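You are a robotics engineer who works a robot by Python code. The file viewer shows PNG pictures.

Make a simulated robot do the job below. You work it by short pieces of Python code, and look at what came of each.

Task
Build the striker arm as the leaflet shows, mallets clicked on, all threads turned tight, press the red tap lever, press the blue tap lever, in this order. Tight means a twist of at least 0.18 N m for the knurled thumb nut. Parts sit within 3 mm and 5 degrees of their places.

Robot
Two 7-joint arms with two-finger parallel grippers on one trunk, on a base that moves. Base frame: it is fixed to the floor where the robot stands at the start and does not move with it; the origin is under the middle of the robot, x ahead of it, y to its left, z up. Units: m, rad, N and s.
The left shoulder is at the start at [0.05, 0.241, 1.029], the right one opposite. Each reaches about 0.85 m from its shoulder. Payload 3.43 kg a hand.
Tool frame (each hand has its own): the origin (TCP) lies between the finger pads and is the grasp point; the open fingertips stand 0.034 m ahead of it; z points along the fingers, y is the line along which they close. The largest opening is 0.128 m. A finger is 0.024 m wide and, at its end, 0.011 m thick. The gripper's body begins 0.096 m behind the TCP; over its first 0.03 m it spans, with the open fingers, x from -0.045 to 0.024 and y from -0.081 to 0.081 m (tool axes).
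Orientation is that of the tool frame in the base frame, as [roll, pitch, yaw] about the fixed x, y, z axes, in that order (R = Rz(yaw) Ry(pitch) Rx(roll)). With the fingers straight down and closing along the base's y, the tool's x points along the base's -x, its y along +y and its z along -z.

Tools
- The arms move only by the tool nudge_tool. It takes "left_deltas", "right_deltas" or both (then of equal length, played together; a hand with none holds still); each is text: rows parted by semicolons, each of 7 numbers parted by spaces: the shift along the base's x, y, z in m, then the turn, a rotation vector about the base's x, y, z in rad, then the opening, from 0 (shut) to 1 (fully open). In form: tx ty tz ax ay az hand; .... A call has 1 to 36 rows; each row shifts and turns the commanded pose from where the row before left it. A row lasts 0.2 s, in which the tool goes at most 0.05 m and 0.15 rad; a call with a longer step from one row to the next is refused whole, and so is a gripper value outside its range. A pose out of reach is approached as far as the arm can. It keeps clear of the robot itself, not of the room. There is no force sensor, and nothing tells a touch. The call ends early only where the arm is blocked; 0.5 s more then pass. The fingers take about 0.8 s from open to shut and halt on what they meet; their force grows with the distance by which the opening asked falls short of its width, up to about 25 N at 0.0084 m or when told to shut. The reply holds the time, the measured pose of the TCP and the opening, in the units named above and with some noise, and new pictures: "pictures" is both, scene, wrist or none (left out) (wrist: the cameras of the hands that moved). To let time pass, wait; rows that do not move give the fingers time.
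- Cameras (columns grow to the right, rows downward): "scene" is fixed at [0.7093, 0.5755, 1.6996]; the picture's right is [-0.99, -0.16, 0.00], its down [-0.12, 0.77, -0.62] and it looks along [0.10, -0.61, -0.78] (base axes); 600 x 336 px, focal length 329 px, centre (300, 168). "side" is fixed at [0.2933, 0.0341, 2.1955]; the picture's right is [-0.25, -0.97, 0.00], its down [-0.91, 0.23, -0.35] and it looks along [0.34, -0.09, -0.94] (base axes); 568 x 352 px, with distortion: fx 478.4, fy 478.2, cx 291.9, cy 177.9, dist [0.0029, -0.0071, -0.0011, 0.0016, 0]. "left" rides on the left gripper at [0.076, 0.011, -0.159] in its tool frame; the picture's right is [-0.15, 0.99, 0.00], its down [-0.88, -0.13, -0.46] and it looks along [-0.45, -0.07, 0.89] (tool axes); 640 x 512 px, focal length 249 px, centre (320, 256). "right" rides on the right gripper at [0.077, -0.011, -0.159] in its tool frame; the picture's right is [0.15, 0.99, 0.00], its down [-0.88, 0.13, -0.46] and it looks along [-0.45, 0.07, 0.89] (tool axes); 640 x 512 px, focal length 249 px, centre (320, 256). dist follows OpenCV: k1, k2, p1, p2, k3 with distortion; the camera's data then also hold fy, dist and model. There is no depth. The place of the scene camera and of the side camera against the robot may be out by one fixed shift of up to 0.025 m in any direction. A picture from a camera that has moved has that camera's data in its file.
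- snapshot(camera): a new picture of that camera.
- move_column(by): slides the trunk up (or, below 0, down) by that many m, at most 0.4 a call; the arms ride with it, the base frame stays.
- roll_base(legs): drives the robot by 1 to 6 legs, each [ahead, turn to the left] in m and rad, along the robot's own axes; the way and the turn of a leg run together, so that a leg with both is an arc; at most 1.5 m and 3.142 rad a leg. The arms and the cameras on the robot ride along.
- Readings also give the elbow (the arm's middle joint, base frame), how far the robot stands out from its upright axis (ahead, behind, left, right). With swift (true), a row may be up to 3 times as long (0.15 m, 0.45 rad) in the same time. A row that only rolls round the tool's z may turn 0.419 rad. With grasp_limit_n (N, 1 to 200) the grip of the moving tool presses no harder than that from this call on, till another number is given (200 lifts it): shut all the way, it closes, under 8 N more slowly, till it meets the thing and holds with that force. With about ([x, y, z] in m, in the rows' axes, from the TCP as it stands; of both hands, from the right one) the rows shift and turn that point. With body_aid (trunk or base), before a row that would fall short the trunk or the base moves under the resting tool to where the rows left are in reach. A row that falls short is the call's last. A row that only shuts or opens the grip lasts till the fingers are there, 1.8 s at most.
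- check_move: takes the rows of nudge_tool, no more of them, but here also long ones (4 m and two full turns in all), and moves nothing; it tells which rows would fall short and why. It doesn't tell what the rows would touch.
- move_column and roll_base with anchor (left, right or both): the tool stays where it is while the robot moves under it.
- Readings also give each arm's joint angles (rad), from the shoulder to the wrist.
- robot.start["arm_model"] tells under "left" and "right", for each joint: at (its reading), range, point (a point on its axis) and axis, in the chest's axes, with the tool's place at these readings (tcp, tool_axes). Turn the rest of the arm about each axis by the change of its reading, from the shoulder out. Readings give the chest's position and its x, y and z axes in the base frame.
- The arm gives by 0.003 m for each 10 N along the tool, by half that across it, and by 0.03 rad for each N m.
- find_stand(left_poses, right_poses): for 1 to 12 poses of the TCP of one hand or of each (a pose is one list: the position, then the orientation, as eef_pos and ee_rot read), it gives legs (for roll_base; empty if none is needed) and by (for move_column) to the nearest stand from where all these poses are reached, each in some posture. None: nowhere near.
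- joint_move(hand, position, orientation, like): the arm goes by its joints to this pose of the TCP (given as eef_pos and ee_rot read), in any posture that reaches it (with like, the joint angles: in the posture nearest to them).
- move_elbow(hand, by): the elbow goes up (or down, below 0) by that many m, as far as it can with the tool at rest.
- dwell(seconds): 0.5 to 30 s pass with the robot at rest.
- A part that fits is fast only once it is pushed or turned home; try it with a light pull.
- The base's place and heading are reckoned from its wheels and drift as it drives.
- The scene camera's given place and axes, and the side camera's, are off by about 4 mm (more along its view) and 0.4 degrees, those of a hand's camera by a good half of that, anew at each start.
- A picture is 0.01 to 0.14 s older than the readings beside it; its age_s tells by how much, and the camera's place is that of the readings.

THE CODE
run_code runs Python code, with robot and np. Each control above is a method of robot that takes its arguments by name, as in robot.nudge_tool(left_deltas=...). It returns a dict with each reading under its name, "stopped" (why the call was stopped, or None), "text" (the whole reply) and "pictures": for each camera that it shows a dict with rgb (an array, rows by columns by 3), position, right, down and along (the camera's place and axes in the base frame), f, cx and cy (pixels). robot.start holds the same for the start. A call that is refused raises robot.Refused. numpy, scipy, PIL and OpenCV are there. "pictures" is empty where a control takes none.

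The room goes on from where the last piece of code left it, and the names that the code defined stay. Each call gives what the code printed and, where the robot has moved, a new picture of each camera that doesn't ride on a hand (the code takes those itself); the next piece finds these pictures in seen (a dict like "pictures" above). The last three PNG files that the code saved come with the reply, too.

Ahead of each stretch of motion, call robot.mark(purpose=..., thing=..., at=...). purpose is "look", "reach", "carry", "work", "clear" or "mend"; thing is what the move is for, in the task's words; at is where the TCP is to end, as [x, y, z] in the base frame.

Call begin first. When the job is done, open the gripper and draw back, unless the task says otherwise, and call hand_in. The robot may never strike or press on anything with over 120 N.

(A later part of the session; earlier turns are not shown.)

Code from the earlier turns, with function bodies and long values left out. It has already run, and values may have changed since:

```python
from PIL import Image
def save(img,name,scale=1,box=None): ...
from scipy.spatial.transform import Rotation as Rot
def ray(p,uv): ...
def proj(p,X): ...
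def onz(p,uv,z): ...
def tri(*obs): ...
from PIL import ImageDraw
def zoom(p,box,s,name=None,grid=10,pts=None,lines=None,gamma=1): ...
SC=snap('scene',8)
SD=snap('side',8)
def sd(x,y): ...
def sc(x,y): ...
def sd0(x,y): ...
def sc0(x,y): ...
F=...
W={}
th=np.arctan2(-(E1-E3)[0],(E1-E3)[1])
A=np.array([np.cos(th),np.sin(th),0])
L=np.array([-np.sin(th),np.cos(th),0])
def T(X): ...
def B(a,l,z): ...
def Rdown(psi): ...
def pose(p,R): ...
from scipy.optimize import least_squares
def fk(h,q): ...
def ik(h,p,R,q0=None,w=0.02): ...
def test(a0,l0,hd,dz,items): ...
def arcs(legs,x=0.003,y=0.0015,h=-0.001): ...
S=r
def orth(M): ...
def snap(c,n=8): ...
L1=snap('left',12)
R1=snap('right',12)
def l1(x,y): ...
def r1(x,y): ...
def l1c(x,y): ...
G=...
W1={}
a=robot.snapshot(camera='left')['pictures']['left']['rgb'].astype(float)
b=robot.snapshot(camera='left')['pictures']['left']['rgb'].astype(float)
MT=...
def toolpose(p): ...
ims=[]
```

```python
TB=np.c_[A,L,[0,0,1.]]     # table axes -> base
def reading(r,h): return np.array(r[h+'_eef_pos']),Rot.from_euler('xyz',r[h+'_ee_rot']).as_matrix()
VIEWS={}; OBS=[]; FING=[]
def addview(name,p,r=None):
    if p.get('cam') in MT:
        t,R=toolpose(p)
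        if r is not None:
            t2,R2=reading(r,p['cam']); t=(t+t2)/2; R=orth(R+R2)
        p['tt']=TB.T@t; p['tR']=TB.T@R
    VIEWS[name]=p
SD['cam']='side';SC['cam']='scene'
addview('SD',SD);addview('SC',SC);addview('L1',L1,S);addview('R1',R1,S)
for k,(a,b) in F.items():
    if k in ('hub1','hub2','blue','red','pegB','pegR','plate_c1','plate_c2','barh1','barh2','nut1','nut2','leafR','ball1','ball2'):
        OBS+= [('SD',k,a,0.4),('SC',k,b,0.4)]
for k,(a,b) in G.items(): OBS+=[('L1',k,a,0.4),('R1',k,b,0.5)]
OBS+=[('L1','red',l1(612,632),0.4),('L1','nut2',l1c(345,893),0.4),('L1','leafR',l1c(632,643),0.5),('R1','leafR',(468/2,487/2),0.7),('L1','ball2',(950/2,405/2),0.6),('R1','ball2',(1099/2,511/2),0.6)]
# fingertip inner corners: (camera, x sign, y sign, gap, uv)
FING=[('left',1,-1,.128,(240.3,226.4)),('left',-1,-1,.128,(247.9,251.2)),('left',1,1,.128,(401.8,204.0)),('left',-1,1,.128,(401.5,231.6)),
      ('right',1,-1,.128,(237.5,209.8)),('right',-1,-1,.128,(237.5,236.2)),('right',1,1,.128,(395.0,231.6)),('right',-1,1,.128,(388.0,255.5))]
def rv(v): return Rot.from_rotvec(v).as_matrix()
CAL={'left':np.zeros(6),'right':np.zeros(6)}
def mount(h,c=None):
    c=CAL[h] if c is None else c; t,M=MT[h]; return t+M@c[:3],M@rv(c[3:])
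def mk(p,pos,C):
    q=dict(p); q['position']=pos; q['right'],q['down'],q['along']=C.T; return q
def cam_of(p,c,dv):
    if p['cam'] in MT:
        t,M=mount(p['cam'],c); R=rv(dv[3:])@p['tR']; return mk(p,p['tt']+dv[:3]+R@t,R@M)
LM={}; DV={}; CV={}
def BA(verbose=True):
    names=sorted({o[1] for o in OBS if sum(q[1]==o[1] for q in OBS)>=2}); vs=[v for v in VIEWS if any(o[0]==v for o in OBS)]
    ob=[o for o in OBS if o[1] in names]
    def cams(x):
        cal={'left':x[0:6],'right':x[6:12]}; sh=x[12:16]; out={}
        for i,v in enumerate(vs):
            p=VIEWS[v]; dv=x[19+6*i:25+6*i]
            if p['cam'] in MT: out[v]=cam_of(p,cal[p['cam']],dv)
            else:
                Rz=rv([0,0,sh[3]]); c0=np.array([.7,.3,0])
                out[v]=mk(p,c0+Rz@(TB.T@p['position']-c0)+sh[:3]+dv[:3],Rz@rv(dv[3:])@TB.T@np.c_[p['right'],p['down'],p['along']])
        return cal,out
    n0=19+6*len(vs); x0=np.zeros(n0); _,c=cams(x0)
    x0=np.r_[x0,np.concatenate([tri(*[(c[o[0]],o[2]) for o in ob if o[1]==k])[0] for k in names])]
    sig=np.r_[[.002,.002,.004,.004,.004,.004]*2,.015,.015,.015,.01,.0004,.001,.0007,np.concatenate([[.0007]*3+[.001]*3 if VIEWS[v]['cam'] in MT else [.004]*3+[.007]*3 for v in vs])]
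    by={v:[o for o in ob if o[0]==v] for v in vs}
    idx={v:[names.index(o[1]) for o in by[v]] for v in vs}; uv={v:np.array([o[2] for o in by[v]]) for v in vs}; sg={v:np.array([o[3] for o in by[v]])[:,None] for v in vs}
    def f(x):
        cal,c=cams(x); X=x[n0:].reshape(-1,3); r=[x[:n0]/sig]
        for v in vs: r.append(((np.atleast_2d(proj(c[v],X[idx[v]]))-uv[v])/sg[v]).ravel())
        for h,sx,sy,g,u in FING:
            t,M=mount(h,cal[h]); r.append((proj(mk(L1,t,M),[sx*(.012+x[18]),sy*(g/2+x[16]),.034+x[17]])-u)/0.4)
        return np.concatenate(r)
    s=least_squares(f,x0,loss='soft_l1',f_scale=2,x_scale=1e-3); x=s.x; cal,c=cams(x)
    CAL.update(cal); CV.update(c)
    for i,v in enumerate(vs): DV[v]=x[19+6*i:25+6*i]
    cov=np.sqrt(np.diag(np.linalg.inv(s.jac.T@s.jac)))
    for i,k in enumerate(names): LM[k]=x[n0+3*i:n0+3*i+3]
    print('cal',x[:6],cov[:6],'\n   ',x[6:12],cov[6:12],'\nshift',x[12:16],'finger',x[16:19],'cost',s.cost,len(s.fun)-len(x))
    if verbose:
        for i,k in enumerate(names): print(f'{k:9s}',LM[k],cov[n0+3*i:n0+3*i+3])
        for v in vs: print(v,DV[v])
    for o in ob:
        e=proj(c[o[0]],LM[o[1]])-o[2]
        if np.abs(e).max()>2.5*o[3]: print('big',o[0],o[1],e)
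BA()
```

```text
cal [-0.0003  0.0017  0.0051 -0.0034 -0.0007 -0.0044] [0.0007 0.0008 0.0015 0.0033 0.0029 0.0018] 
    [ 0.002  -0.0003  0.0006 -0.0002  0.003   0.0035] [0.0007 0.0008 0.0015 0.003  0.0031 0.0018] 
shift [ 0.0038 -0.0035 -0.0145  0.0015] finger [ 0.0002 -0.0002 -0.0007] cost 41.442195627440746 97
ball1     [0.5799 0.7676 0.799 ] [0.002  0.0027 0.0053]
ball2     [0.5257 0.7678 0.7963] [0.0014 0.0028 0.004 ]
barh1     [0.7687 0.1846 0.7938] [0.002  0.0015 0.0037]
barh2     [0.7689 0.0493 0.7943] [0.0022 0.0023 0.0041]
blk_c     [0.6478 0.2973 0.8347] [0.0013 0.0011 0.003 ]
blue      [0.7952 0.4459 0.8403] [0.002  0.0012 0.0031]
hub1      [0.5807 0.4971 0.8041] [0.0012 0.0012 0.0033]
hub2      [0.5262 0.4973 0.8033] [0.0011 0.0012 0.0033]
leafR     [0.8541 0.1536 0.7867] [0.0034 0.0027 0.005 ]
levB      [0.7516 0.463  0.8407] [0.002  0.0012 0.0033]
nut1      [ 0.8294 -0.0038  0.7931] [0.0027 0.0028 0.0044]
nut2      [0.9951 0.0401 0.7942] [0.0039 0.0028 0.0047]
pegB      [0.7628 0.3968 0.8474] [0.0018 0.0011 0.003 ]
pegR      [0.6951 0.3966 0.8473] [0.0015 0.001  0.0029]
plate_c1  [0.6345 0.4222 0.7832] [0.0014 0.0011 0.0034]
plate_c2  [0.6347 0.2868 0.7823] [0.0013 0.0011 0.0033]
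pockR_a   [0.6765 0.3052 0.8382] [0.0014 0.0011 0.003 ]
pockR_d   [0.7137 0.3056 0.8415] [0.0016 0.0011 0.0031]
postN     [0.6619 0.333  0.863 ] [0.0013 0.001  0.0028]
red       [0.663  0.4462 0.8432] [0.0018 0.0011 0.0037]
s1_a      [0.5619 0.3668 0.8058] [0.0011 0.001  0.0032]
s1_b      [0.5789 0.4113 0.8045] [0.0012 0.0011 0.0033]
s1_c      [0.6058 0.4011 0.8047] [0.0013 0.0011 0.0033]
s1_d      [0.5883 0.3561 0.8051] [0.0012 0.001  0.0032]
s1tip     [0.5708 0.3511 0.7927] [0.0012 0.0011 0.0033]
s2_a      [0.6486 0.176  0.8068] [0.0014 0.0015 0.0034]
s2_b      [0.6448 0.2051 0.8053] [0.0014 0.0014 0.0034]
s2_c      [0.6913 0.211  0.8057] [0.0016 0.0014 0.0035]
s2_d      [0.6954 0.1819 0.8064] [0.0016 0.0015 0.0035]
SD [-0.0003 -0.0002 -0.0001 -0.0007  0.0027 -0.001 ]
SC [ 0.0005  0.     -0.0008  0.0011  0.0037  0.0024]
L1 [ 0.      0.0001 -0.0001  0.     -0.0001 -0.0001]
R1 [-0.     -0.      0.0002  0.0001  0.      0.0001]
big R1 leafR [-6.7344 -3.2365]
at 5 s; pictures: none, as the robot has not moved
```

```python
OBS=[o for o in OBS if not(o[0]=='R1' and o[1]=='leafR')]
def psi_of(R): return np.degrees(np.arctan2(-R[1,0],-R[0,0]))
CMD={h:dict(p=VIEWS[v]['tt'].copy(),psi=float(np.degrees(2.9535-np.pi-th)),g=1.0) for h,v in(('left','L1'),('right','R1'))}
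print(CMD)
def ease(n):
    if n<=2: return np.linspace(0,1,n+1)
    w=np.ones(n); w[0]=w[-1]=0.5
    return np.r_[0,np.cumsum(w)]/w.sum()
def rows_to(h,way,state=None):
    """way: list of dict(p,psi,g,v,n); table axes, degrees, gap in m"""
    c=dict(state or CMD[h]); rows=[]
    for w in way:
        p=np.array(w.get('p',c['p']),float)+np.array(w.get('d',[0,0,0.])); psi=w.get('psi',c['psi'])+w.get('dpsi',0); g=w['g']/0.128 if 'g' in w else c['g']
        dp=p-c['p']; da=np.radians(psi-c['psi']); v=w.get('v',0.04); wr=w.get('w',0.14)
        m=max(np.linalg.norm(dp)/v,abs(da)/wr)
        if w.get('flow'): n=w.get('n') or max(1,int(np.ceil(m))); s=np.linspace(0,1,n+1)
        else: n=w.get('n') or max(1,int(np.ceil(m))+(1 if m>2 else 0)); s=ease(n)
        for i in range(n):
            ds=s[i+1]-s[i]; rows.append(list(TB@dp*ds)+[0,0,da*ds,c['g']+(g-c['g'])*(s[i+1] if not w.get('gnow') else 1)])
        c=dict(p=p,psi=psi,g=g)
    return rows,c
def txt(rows): return '; '.join(' '.join(f'{v:.6f}' for v in r) for r in rows)
LOG=[]
def state(r,h):
    p,R=reading(r,h); R=TB.T@R
    print(f"{h} t={r['time_s']} pos",TB.T@p,'err',TB.T@p-CMD[h]['p'],'psi %.2f'%psi_of(R),'cmd %.2f'%CMD[h]['psi'],'tilt',R[:2,2],'gap',r[h+'_finger_gap'],'q',r[h+'_joint angles'],'stopped',r['stopped'])
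def go(h,way,check=True,dry=False,**kw):
    global S
    rows,c=rows_to(h,way)
    if check or dry:
        ck=robot.check_move(**{h+'_deltas':txt(rows)})
        if dry: print(len(rows),ck['text']); return ck
    S=robot.nudge_tool(**{h+'_deltas':txt(rows)},**kw); CMD[h]=c; LOG.append((h,c,S)); state(S,h)
    return S
def mark(purpose,thing,p): robot.mark(purpose=purpose,thing=thing,at=[float(v) for v in TB@np.array(p,float)])
ck=go('right',[dict(p=[0.647,0.215,1.0],psi=-75,g=0.09),dict(p=[0.651,0.191,0.89],psi=-172.7,g=0.055)],dry=True); print(ck.keys())
```

```text
{'left': {'p': array([0.5474, 0.4866, 1.0863]), 'psi': 22.574419897857968, 'g': 1.0}, 'right': {'p': array([0.6402, 0.2494, 1.1166]), 'psi': 22.574419897857968, 'g': 1.0}}
28 every row is in reach
dict_keys(['stopped', 'text', 'every row is in reach', 'pictures'])
at 5 s; pictures: scene, side
```

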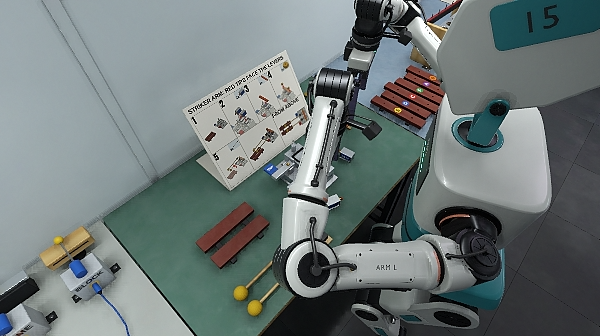

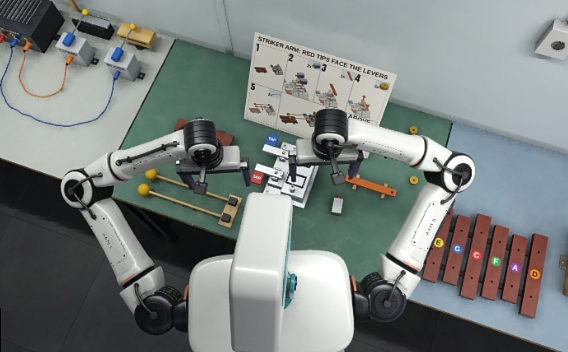

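```python
def go(h,way,dry=False,**kw):
    global S
    rows,c=rows_to(h,way)
    ck=robot.check_move(**{h+'_deltas':txt(rows)})
    if dry or 'every row is in reach' not in ck['text']: print('NOT MOVED',len(rows),ck['text']); return None
    S=robot.nudge_tool(**{h+'_deltas':txt(rows)},**kw); CMD[h]=c; LOG.append((h,c,S)); state(S,h)
    return S
def view(name,h,n=10):
    p=snap(h,n); addview(name,p,S); p['cmd']=dict(CMD[h]); p['gap']=S[h+'_finger_gap']
    if name[0] in 'LR':
        t,R=toolpose(p); print(name,'cam-derived tool',TB.T@t,'psi %.2f'%psi_of(TB.T@R))
    CV[name]=cam_of(p,CAL[h],np.zeros(6)); return CV[name]
mark('reach','solenoid',[0.651,0.191,0.825])
go('right',[dict(p=[0.647,0.215,0.99],psi=-75,g=0.09)])
c=view('R2','right')
zoom(c,(0,0,640,400),2,'a.png',grid=40,pts=proj(c,list(LM.values())))
```

```text
right t=8.8 pos [0.647  0.2148 0.9914] err [-0.     -0.0002  0.0014] psi -74.86 cmd -75.00 tilt [0.0003 0.0011] gap 0.095 q [2.091, 0.827, -1.723, 2.166, -1.152, 1.574, -0.129] stopped None
R2 cam-derived tool [0.6477 0.2162 0.9916] psi -74.79
at 9 s; pictures: scene, side, a.png
```

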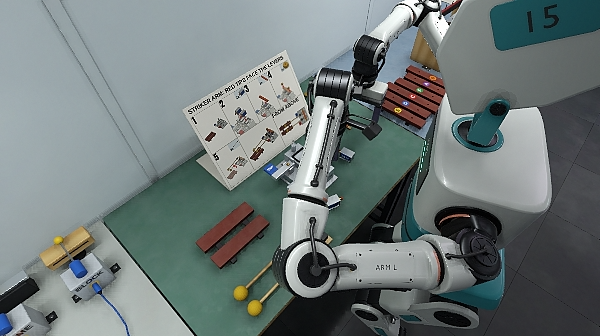

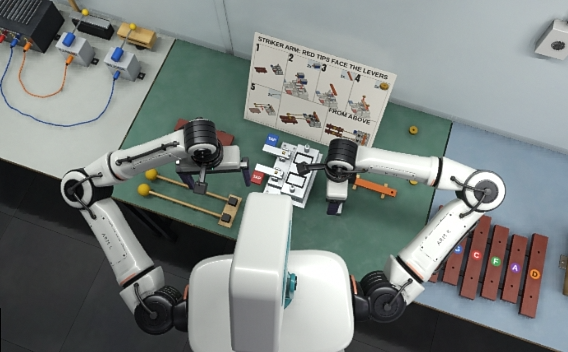

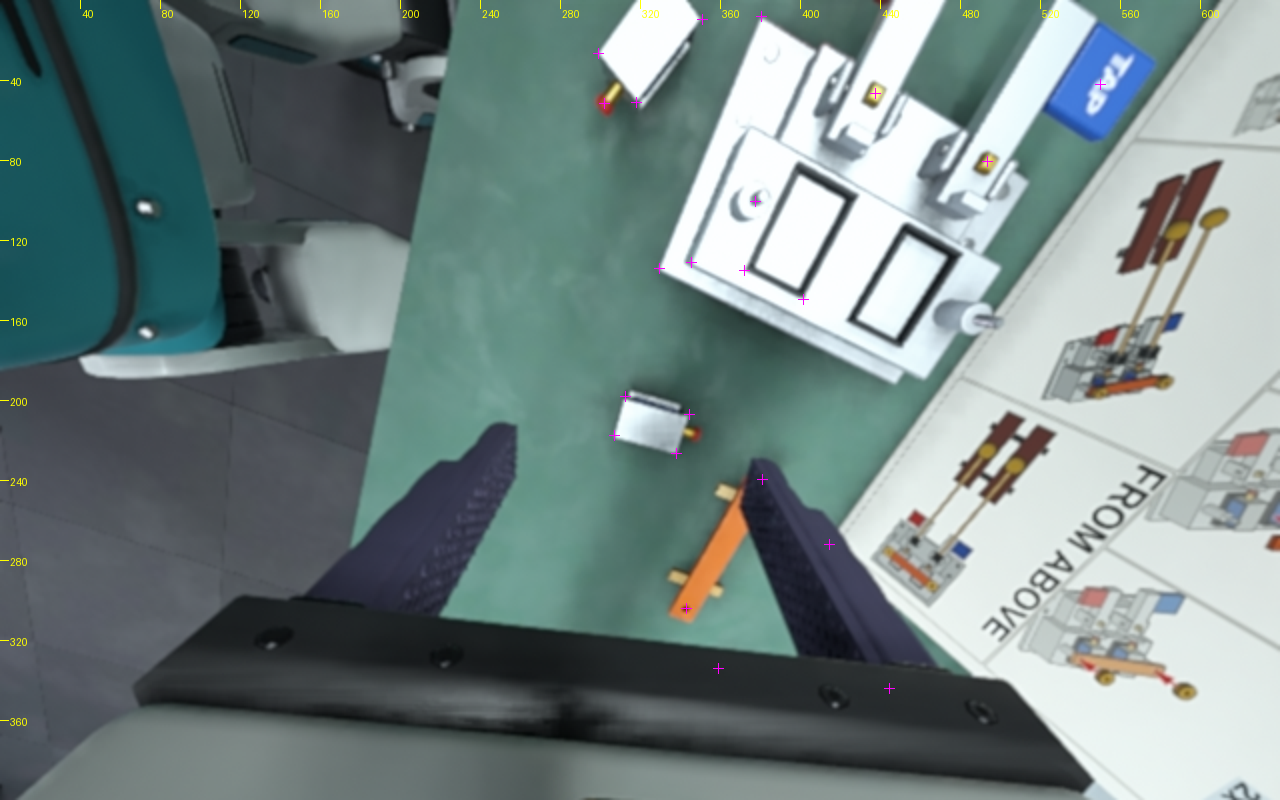

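```python
zoom(c,(320,0,540,200),6,'a.png',gamma=1.6)
zoom(c,(285,0,385,245),5,'b.png')
im=zoom(c,(420,40,640,380),4,grid=0).rotate(150,expand=True,resample=Image.BICUBIC); im.save('c.png')
```

```text
at 9 s; pictures: a.png, b.png, c.png
```

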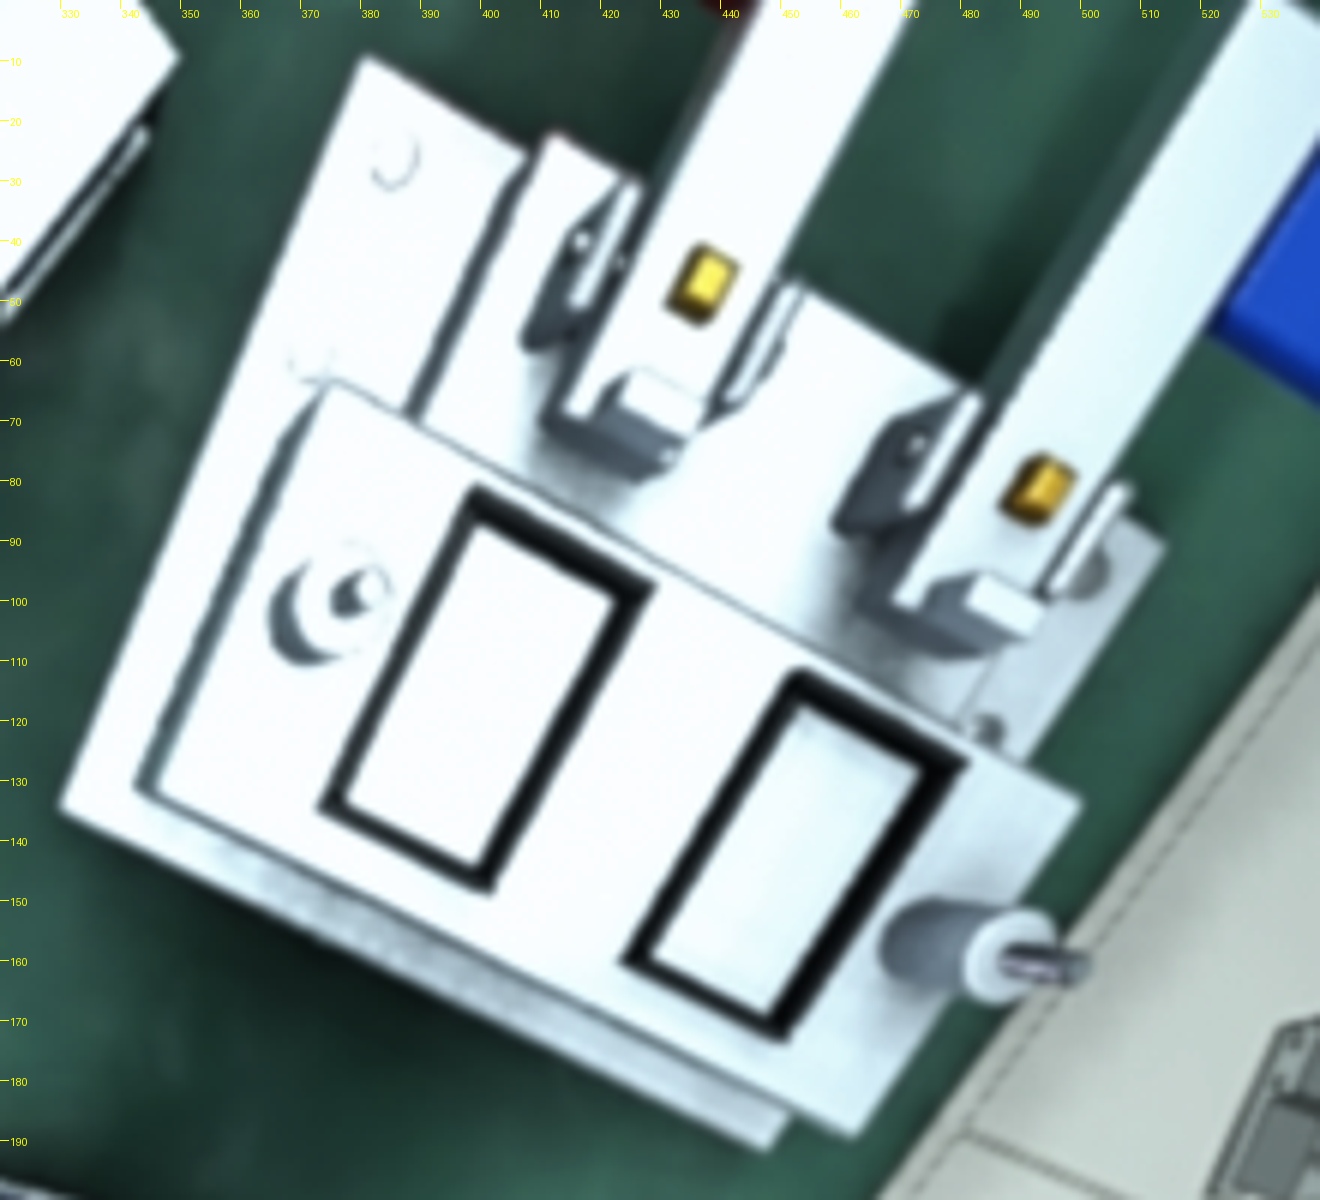

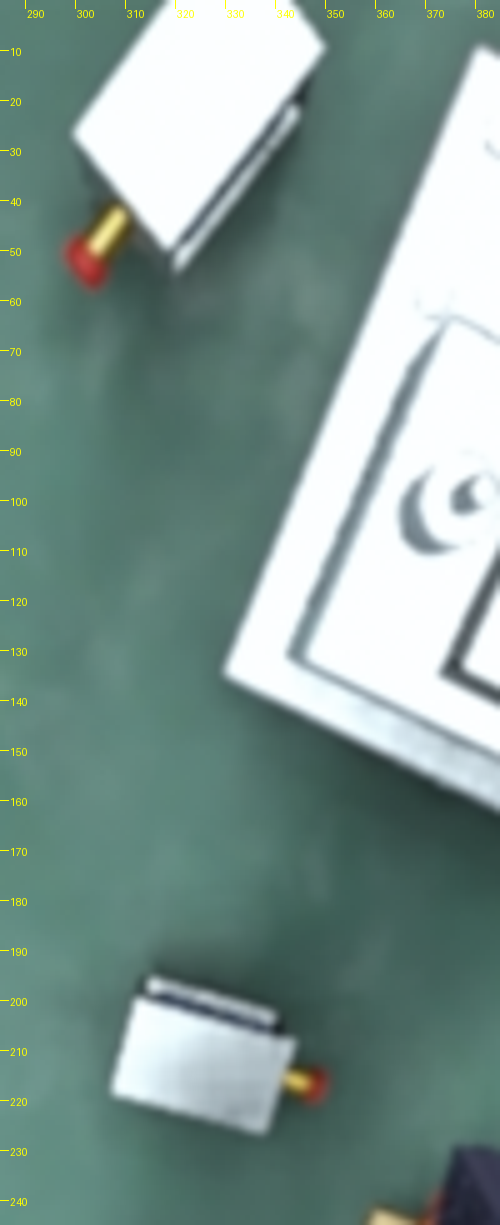

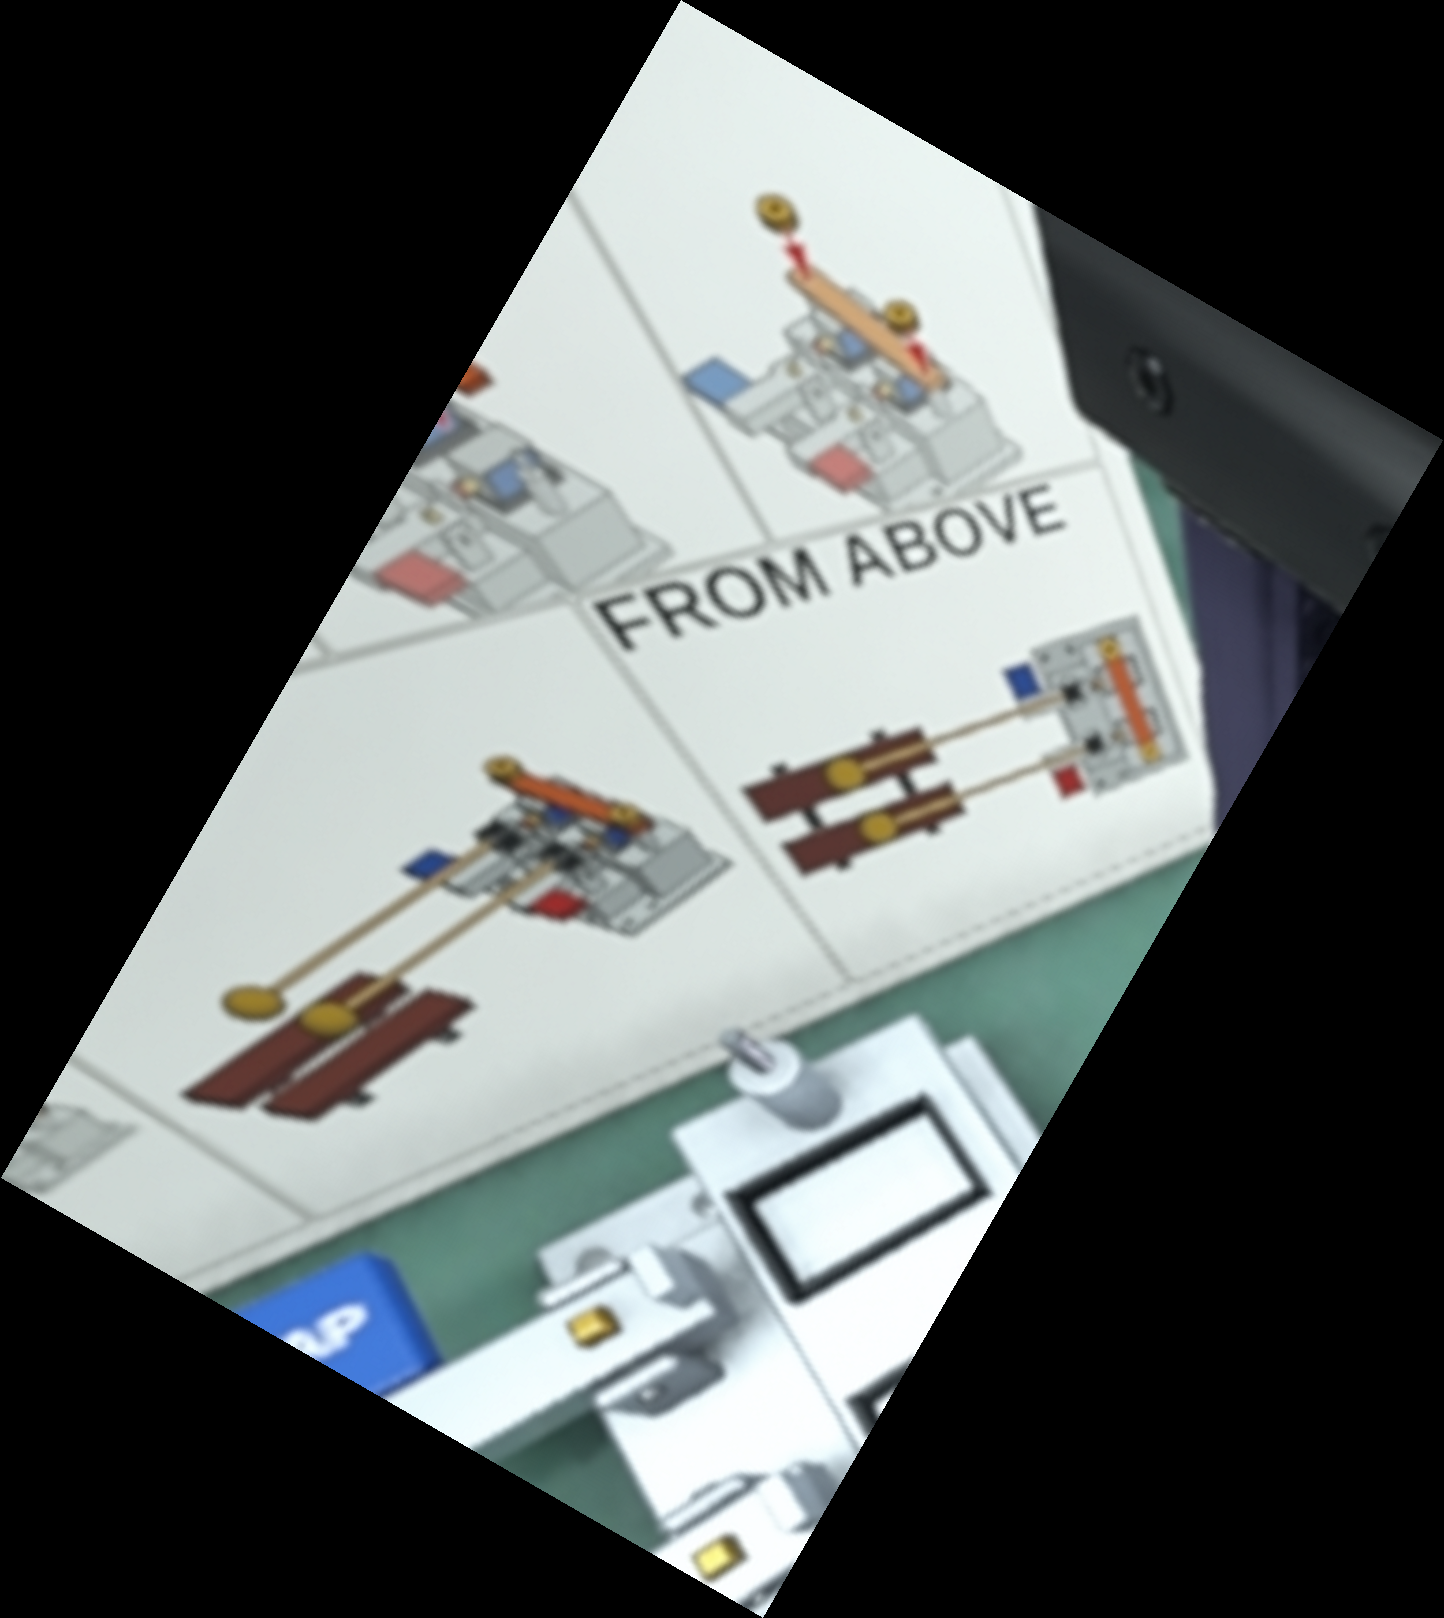

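```python
go('right',[dict(p=[0.651,0.191,0.885],psi=-172.7,g=0.05)])
c=view('R3','right')
zoom(c,(0,0,640,400),2,'a.png',grid=40,pts=proj(c,list(LM.values())))
```

```text
right t=12.3 pos [0.6501 0.1908 0.8858] err [-0.0009 -0.0002  0.0008] psi -172.72 cmd -172.70 tilt [-0.0026 -0.003 ] gap 0.0551 q [2.044, 0.888, -2.044, 2.288, -1.403, 1.312, 1.574] stopped None
R3 cam-derived tool [0.6498 0.1929 0.8869] psi -172.73
at 12 s; pictures: scene, side, a.png
```

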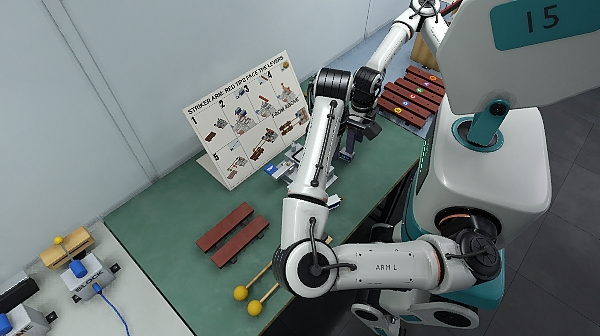

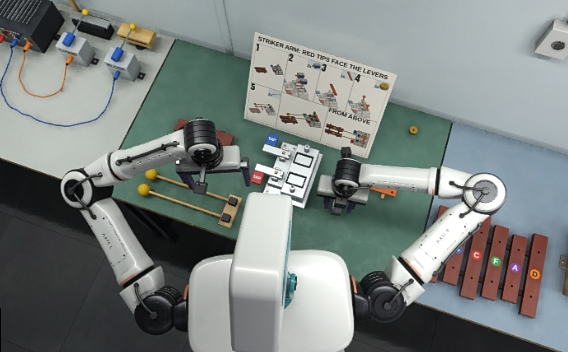

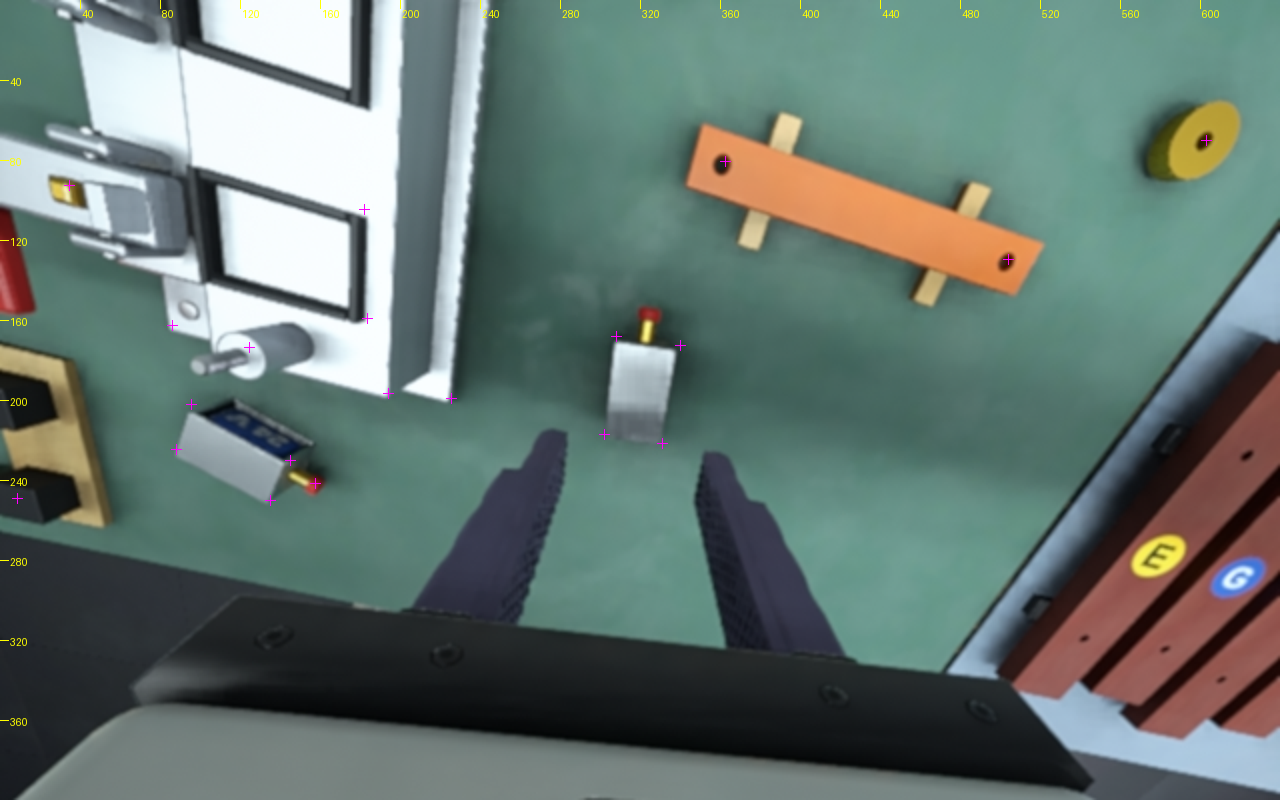

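```python
zoom(c,(0,0,250,260),5,'a.png',gamma=1.3,grid=20)
zoom(c,(260,140,380,260),9,'b.png')
zoom(c,(330,40,640,170),4.5,'c.png',grid=20)
```

```text
at 12 s; pictures: a.png, b.png, c.png
```

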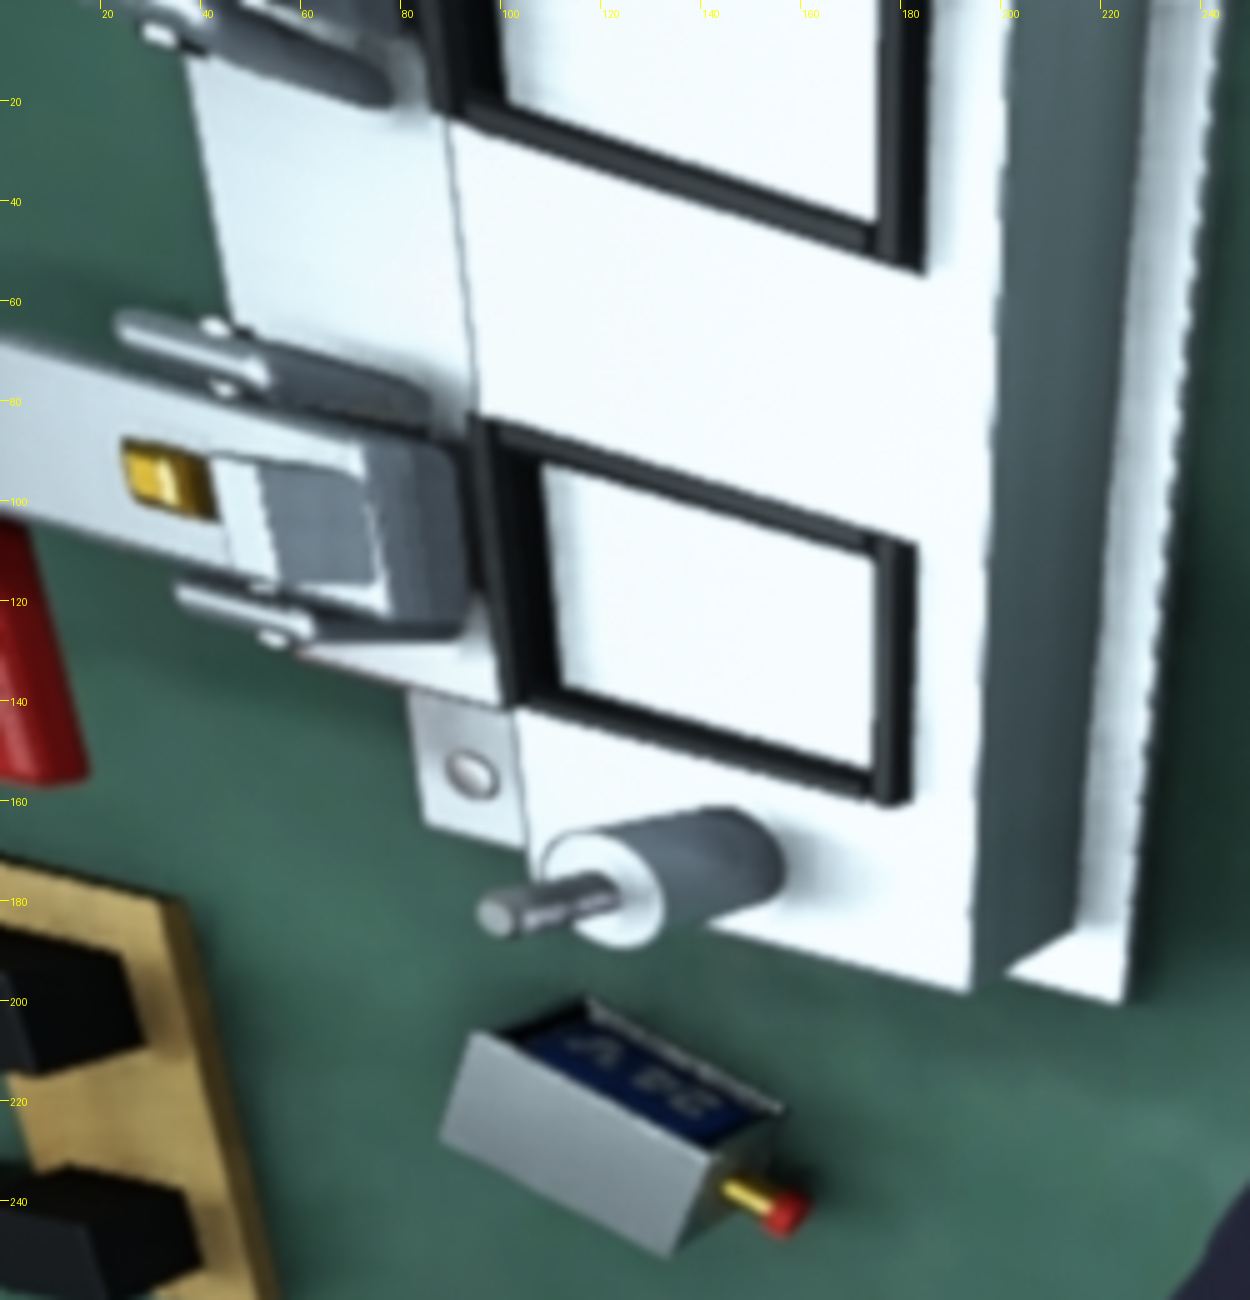

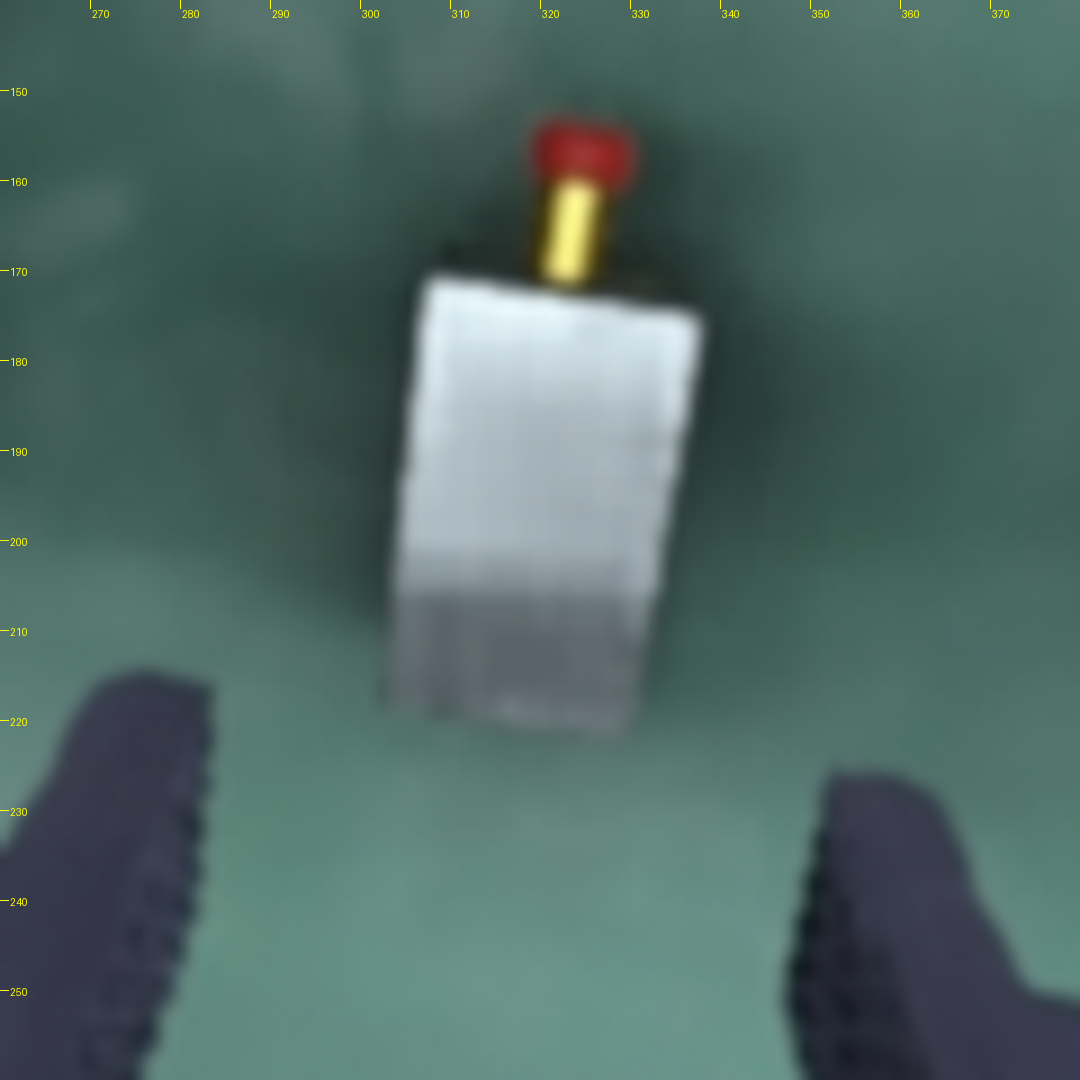

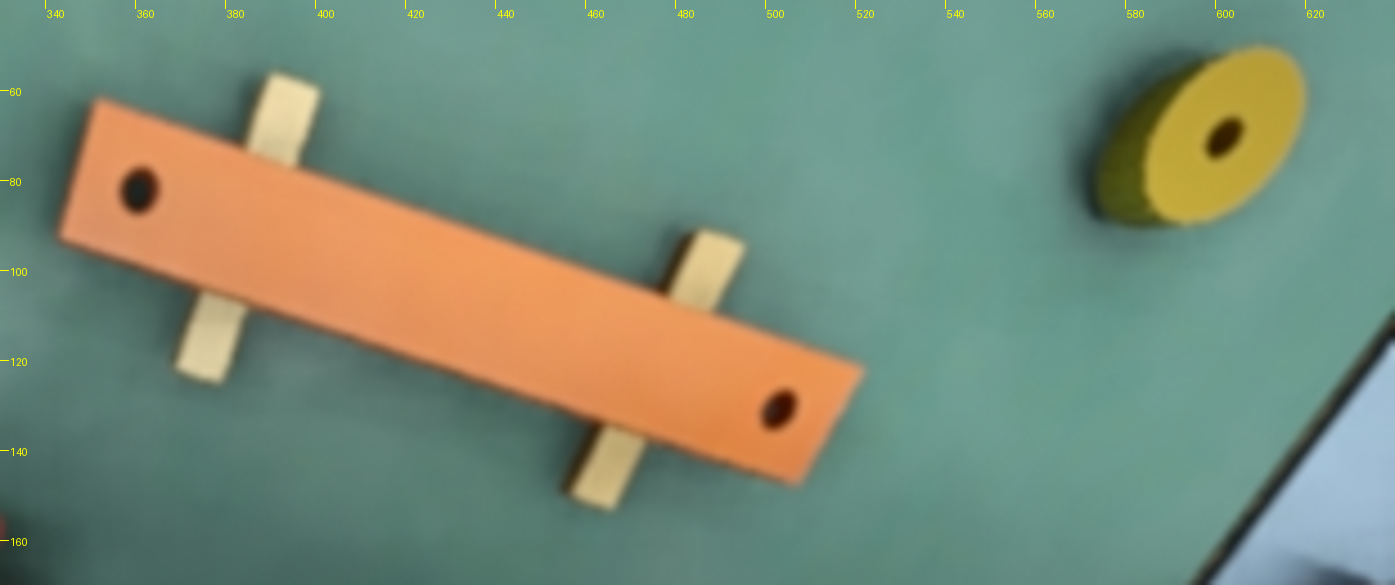

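```python
def add(v,org,s,d,sig=0.4):
    for k,(x,y) in d.items(): OBS.append((v,k,(org[0]+x/s,org[1]+y/s),sig))
OBS=[(o[0],o[1],o[2],1.2) if (o[0] in('L1','R1','SD','SC') and (o[1][:3] in('s1_','s2_','pla','blk','lev'))) else o for o in OBS if not o[1].startswith('pock')]
add('R2',(320,0),6,dict(pegR=(706,277),pegB=(1044,485),postN=(347,595),studN=(371,590),postF=(1011,956),studF=(1074,966)))
add('R2',(320,0),6,dict(plate_c1=(364,54),plate_c2=(58,807),blk_c=(153,789)),0.8)
add('R2',(285,0),5,dict(s1_a=(72,132),s1_d=(171,253),s1_c=(326,47),s2_b=(136,997),s2_a=(111,1092),s2_d=(265,1134),s2_c=(296,1040)),0.7)
add('R2',(285,0),5,dict(s1tip=(87,262),s2tip=(318,1086)),0.5)
add('R2',(0,0),2,dict(barh2=(686,608),blue=(1101,84)),0.6)
add('R3',(0,0),5,dict(pegR=(143,471),postN=(603,888),studN=(497,916),s1tip=(785,1213)))
add('R3',(0,0),5,dict(plate_c1=(424,825),plate_c2=(1124,1003),blk_c=(970,994),s1_b=(440,1137),s1_c=(474,1030),s1_d=(708,1158),s1_a=(668,1258)),0.6)
add('R3',(260,140),9,dict(s2_c=(428,274),s2_d=(703,314),s2_a=(630,737),s2_b=(385,703),s2tip=(583,157)),0.5)
add('R3',(330,40),4.5,dict(barh1=(139,190),barh2=(779,410),nut1=(1224,137)),0.3)
add('R1',(260,150),6,dict(postF=(320,759),s2tip=(103,248)),0.5)
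add('L1',(180,135),6,dict(studN=(168,586)),0.6)
add('L1',(30,170),6,dict(s2tip=(731,298)),0.6)
FING+=[('right',1,-1,.0551,(260+214/9,140+685/9)),('right',1,1,.0551,(260+830/9,140+771/9))]
BA()
for v in('R2','R3'): print(v,VIEWS[v]['tt']+DV[v][:3]-VIEWS[v]['cmd']['p'])
```

```text
cal [-0.0006  0.0017  0.0042 -0.0037  0.0005 -0.0043] [0.0005 0.0007 0.0012 0.0028 0.0019 0.0017] 
    [ 0.0014 -0.0006 -0.0001 -0.0015  0.0051  0.0039] [0.0004 0.0006 0.0012 0.0019 0.0017 0.0016] 
shift [ 0.0044 -0.0049 -0.0155  0.0016] finger [ 0.0005 -0.0001 -0.0006] cost 29.240556887249458 172
ball1     [0.579  0.7661 0.803 ] [0.0018 0.002  0.0044]
ball2     [0.5251 0.7662 0.8001] [0.0012 0.002  0.0027]
barh1     [0.7677 0.1857 0.7964] [0.0007 0.0006 0.002 ]
barh2     [0.7681 0.0506 0.7961] [0.0008 0.0012 0.0022]
blk_c     [0.647  0.2972 0.8357] [0.0007 0.0007 0.002 ]
blue      [0.7938 0.4459 0.843 ] [0.0011 0.0008 0.0019]
hub1      [0.5801 0.4967 0.8071] [0.0008 0.0009 0.0024]
hub2      [0.5259 0.4968 0.8063] [0.0008 0.0009 0.0023]
leafR     [0.8558 0.1511 0.7844] [0.0019 0.0016 0.003 ]
levB      [0.7505 0.4629 0.8436] [0.0034 0.0023 0.0055]
nut1      [ 0.8293 -0.0028  0.7942] [0.0012 0.0016 0.0023]
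nut2      [0.9943 0.0409 0.7955] [0.0024 0.002  0.003 ]
pegB      [0.7616 0.3969 0.85  ] [0.0009 0.0007 0.0019]
pegR      [0.6941 0.3968 0.8509] [0.0006 0.0006 0.0015]
plate_c1  [0.6337 0.4215 0.7855] [0.0007 0.001  0.002 ]
plate_c2  [0.6341 0.2871 0.7844] [0.0007 0.0007 0.0023]
postF     [0.7948 0.3334 0.869 ] [0.0042 0.0014 0.0068]
postN     [0.6604 0.3338 0.8663] [0.0005 0.0005 0.0015]
red       [0.6623 0.446  0.8456] [0.0014 0.0008 0.0031]
s1_a      [0.5616 0.3674 0.807 ] [0.0008 0.0008 0.002 ]
s1_b      [0.5777 0.4104 0.8061] [0.0011 0.0014 0.0022]
s1_c      [0.604  0.4004 0.8072] [0.0007 0.0009 0.002 ]
s1_d      [0.5886 0.3571 0.8088] [0.0008 0.0008 0.002 ]
s1tip     [0.5707 0.351  0.7937] [0.0006 0.0006 0.0017]
s2_a      [0.6487 0.177  0.8082] [0.0007 0.0008 0.0024]
s2_b      [0.6448 0.2043 0.8063] [0.0007 0.0007 0.0023]
s2_c      [0.6904 0.211  0.8081] [0.0006 0.0006 0.0025]
s2_d      [0.6943 0.1832 0.8098] [0.0006 0.0008 0.0026]
s2tip     [0.7043 0.1987 0.7969] [0.0006 0.0006 0.0022]
studN     [0.6604 0.3334 0.8853] [0.0005 0.0006 0.0015]
SD [-0.0005  0.0008 -0.0002 -0.0001  0.0026 -0.0009]
SC [ 0.0008 -0.0011 -0.0008  0.0015  0.0039  0.003 ]
L1 [ 0.0002 -0.0004  0.0001  0.     -0.0001 -0.    ]
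R1 [-0.0001  0.0002  0.0004  0.0001 -0.0001  0.0006]
R2 [-0.0005  0.0003  0.      0.0002  0.0002  0.    ]
R3 [ 0.0003 -0.0001 -0.0005 -0.0003  0.     -0.0006]
R2 [-0.0002  0.0008  0.0015]
R3 [-0.0007  0.0007  0.0008]
at 12 s; pictures: none, as the robot has not moved
```

```python
from scipy.ndimage import map_coordinates, gaussian_filter1d
def chan(c,kind):
    im=c['rgb'].astype(float)
    if kind=='g': return im.mean(2)
    if kind=='or': return im[...,0]-im[...,1]          # orange/red against green/white
    if kind=='ye': return (im[...,0]+im[...,1])/2-im[...,2]
    if kind=='rb': return im[...,0]-im[...,2]
    if kind=='ng': return (im[...,0]+im[...,2])/2-im[...,1]   # not green
    if kind=='r': return im[...,0]
def edgefit(model,x0,cams,sig=None,rng=(3,2,1.5),minG=4,show=None,free=None,names=None):
    """model(x,name,cam)-> list of (pts3d Nx3 along an edge, inside point 3d, polarity(+1 inside brighter), channel, biasflag)"""
    x0=np.array(x0,float); x=x0.copy(); CH={}
    for R_ in rng:
        meas=[]
        for v,c in cams.items():
            for ei,(P_,ins,pol,kind,bf) in enumerate(model(x,v,c)):
                if (v,kind) not in CH: CH[v,kind]=chan(c,kind)
                uv=np.atleast_2d(proj(c,P_)); tg=np.gradient(uv,axis=0); n=np.c_[tg[:,1],-tg[:,0]]; n/=np.linalg.norm(n,axis=1)[:,None]
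                iv=np.atleast_2d(proj(c,ins)); n*=np.where(((uv-iv)*n).sum(1)>0,1,-1)[:,None]
                s=np.arange(-R_-1.5,R_+1.51,0.1)
                for j in range(len(uv)):
                    if not(3<uv[j,0]<c['rgb'].shape[1]-3 and 3<uv[j,1]<c['rgb'].shape[0]-3): continue
                    q=uv[j]+s[:,None]*n[j]-0.5
                    pr=map_coordinates(CH[v,kind],[q[:,1],q[:,0]],order=1,mode='nearest'); g=-gaussian_filter1d(pr,5,order=1,mode='nearest')*10
                    g=g*pol if pol else np.abs(g)
                    ok=np.abs(s)<=R_; k=np.argmax(np.where(ok,g,-1e9))
                    if g[k]<minG or abs(s[k])>R_-0.11: continue
                    meas.append((v,ei,j,uv[j]+s[k]*n[j],n[j],bf))
        def f(y):
            cache={v:[np.atleast_2d(proj(c,e[0])) for e in model(y,v,c)] for v,c in cams.items()}
            r=[((cache[v][ei][j]-m)@n+bf*y[-1])/0.3 for v,ei,j,m,n,bf in meas]
            return np.r_[r,(y-x0)/np.array(sig)]
        s_=least_squares(f,x,loss='soft_l1',x_scale=np.array(sig)); x=s_.x
    sd_=np.sqrt(np.diag(np.linalg.inv(s_.jac.T@s_.jac)))
    print('n',len(meas),'rms px %.2f'%(0.3*np.sqrt(np.mean(s_.fun[:len(meas)]**2))),'med %.2f'%(0.3*np.median(np.abs(s_.fun[:len(meas)]))))
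    print('  '+' '.join(f'{(names[i] if names else i)}={x[i]:.4f}({sd_[i]:.4f})' for i in range(len(x))))
    if show:
        ims=[]
        for v,c in cams.items():
            ls=[np.atleast_2d(proj(c,e[0])) for e in model(x,v,c)]; al=np.vstack(ls); lo=np.maximum(al.min(0)-15,0).astype(int); hi=np.minimum(al.max(0)+15,c['rgb'].shape[1::-1]).astype(int)
            sc_=min(12,640/(hi-lo).max()); im=zoom(c,(*lo,*hi),sc_,lines=ls,grid=0); d=ImageDraw.Draw(im)
            for m in meas:
                if m[0]==v: px=(m[3]-lo)*sc_; d.ellipse([px[0]-1.2,px[1]-1.2,px[0]+1.2,px[1]+1.2],fill=(255,0,0))
            cv_=Image.new('RGB',(640,640)); cv_.paste(im,(0,0)); ims.append(np.array(cv_))
        if len(ims)>2 and len(ims)%2: ims.append(ims[0]*0)
        Image.fromarray(np.hstack(ims) if len(ims)<=2 else np.vstack([np.hstack(ims[i:i+2]) for i in range(0,len(ims),2)])).save(show)
    return x
def seg(p,q,n=12,lo=0.12,hi=0.88): return np.array(p)+np.linspace(lo,hi,n)[:,None]*(np.array(q)-np.array(p))
def rect(ca,cl,yaw,hl,hw,z):
    """sides in the order: front(+u), left(+v), back, right; u = direction yaw"""
    u=np.array([np.cos(yaw),np.sin(yaw),0]); v=np.array([-np.sin(yaw),np.cos(yaw),0]); c=np.array([ca,cl,z])
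    cs=[c+hl*u-hw*v,c+hl*u+hw*v,c-hl*u+hw*v,c-hl*u-hw*v]
    return [(cs[i],cs[(i+1)%4],nn) for i,nn in enumerate((u,v,-u,-v))],c
def pocket_edges(ca,cl,yaw,hl,hw,t,z0,hgt,cam,sides=(0,1,2,3),parts=('o','i')):
    out=[]
    for part in parts:
        e=t if part=='o' else 0
        lo,c0=rect(ca,cl,yaw,hl+e,hw+e,z0); hi,c1=rect(ca,cl,yaw,hl+e,hw+e,z0+hgt)
        for i in sides:
            facing=(cam['position']-lo[i][0])@lo[i][2]>0
            use=(lo if facing else hi) if part=='o' else (hi if facing else lo)
            out.append((seg(*use[i][:2],lo=0.2,hi=0.8),c0,-1 if part=='o' else 1,'g',-1 if part=='o' else 1))
    return out
def mpock(x,v,c):
    a,l,yaw,sp,hl,hw,t,z0,hg,b=x; out=[]
    for sg in(-1,1):
        out+=pocket_edges(a+sg*sp*np.sin(yaw),l-sg*sp*np.cos(yaw),yaw,hl,hw,t,z0,hg,c,parts=('i',))
        out+=pocket_edges(a+sg*sp*np.sin(yaw),l-sg*sp*np.cos(yaw),yaw,hl,hw,t,z0,hg,c,parts=('o',),sides=(1,2,3))
    return out
PN=['a','l','yaw','sp','hl','hw','t','z0','hg','b']
xp=edgefit(mpock,[0.7278,0.3336,np.pi/2,0.0337,0.024,0.0145,0.003,0.836,0.006,0.3],{v:CV[v] for v in('R1','R2','R3')},sig=[.01,.01,.05,.01,.01,.01,.003,.01,.005,1],show='a.png',names=PN,minG=15)
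def msol(x,v,c):
    a,l,yaw,hl,hw,z,b=x; s,c0=rect(a,l,yaw,hl,hw,z)
    return [(seg(*e[:2]),c0,1,'r',1) for e in s]
SN=['a','l','yaw','hl','hw','z','b']
xs2=edgefit(msol,[0.6695,0.194,np.radians(8),0.023,0.014,0.808,0.3],{v:CV[v] for v in('R1','R2','R3','L1')},sig=[.01,.01,.1,.01,.01,.01,1],show='b.png',names=SN)
xs1=edgefit(msol,[0.583,0.384,np.radians(-111),0.023,0.014,0.808,0.3],{v:CV[v] for v in('R1','R2','R3','L1')},sig=[.01,.01,.1,.01,.01,.01,1],show='c.png',names=SN)
```

```text
n 465 rms px 0.33 med 0.19
  a=0.7278(0.0000) l=0.3332(0.0000) yaw=1.5738(0.0008) sp=0.0338(0.0000) hl=0.0238(0.0001) hw=0.0149(0.0001) t=0.0034(0.0001) z0=0.8382(0.0002) hg=0.0067(0.0002) b=0.2801(0.0450)
n 187 rms px 0.24 med 0.14
  a=0.6695(0.0001) l=0.1939(0.0001) yaw=0.1375(0.0045) hl=0.0222(0.0001) hw=0.0133(0.0001) z=0.8089(0.0002) b=0.6626(0.0954)
n 175 rms px 0.30 med 0.23
  a=0.5832(0.0001) l=0.3837(0.0001) yaw=-1.9340(0.0043) hl=0.0224(0.0001) hw=0.0135(0.0002) z=0.8072(0.0001) b=0.6603(0.1187)
at 12 s; pictures: a.png, b.png, c.png
```

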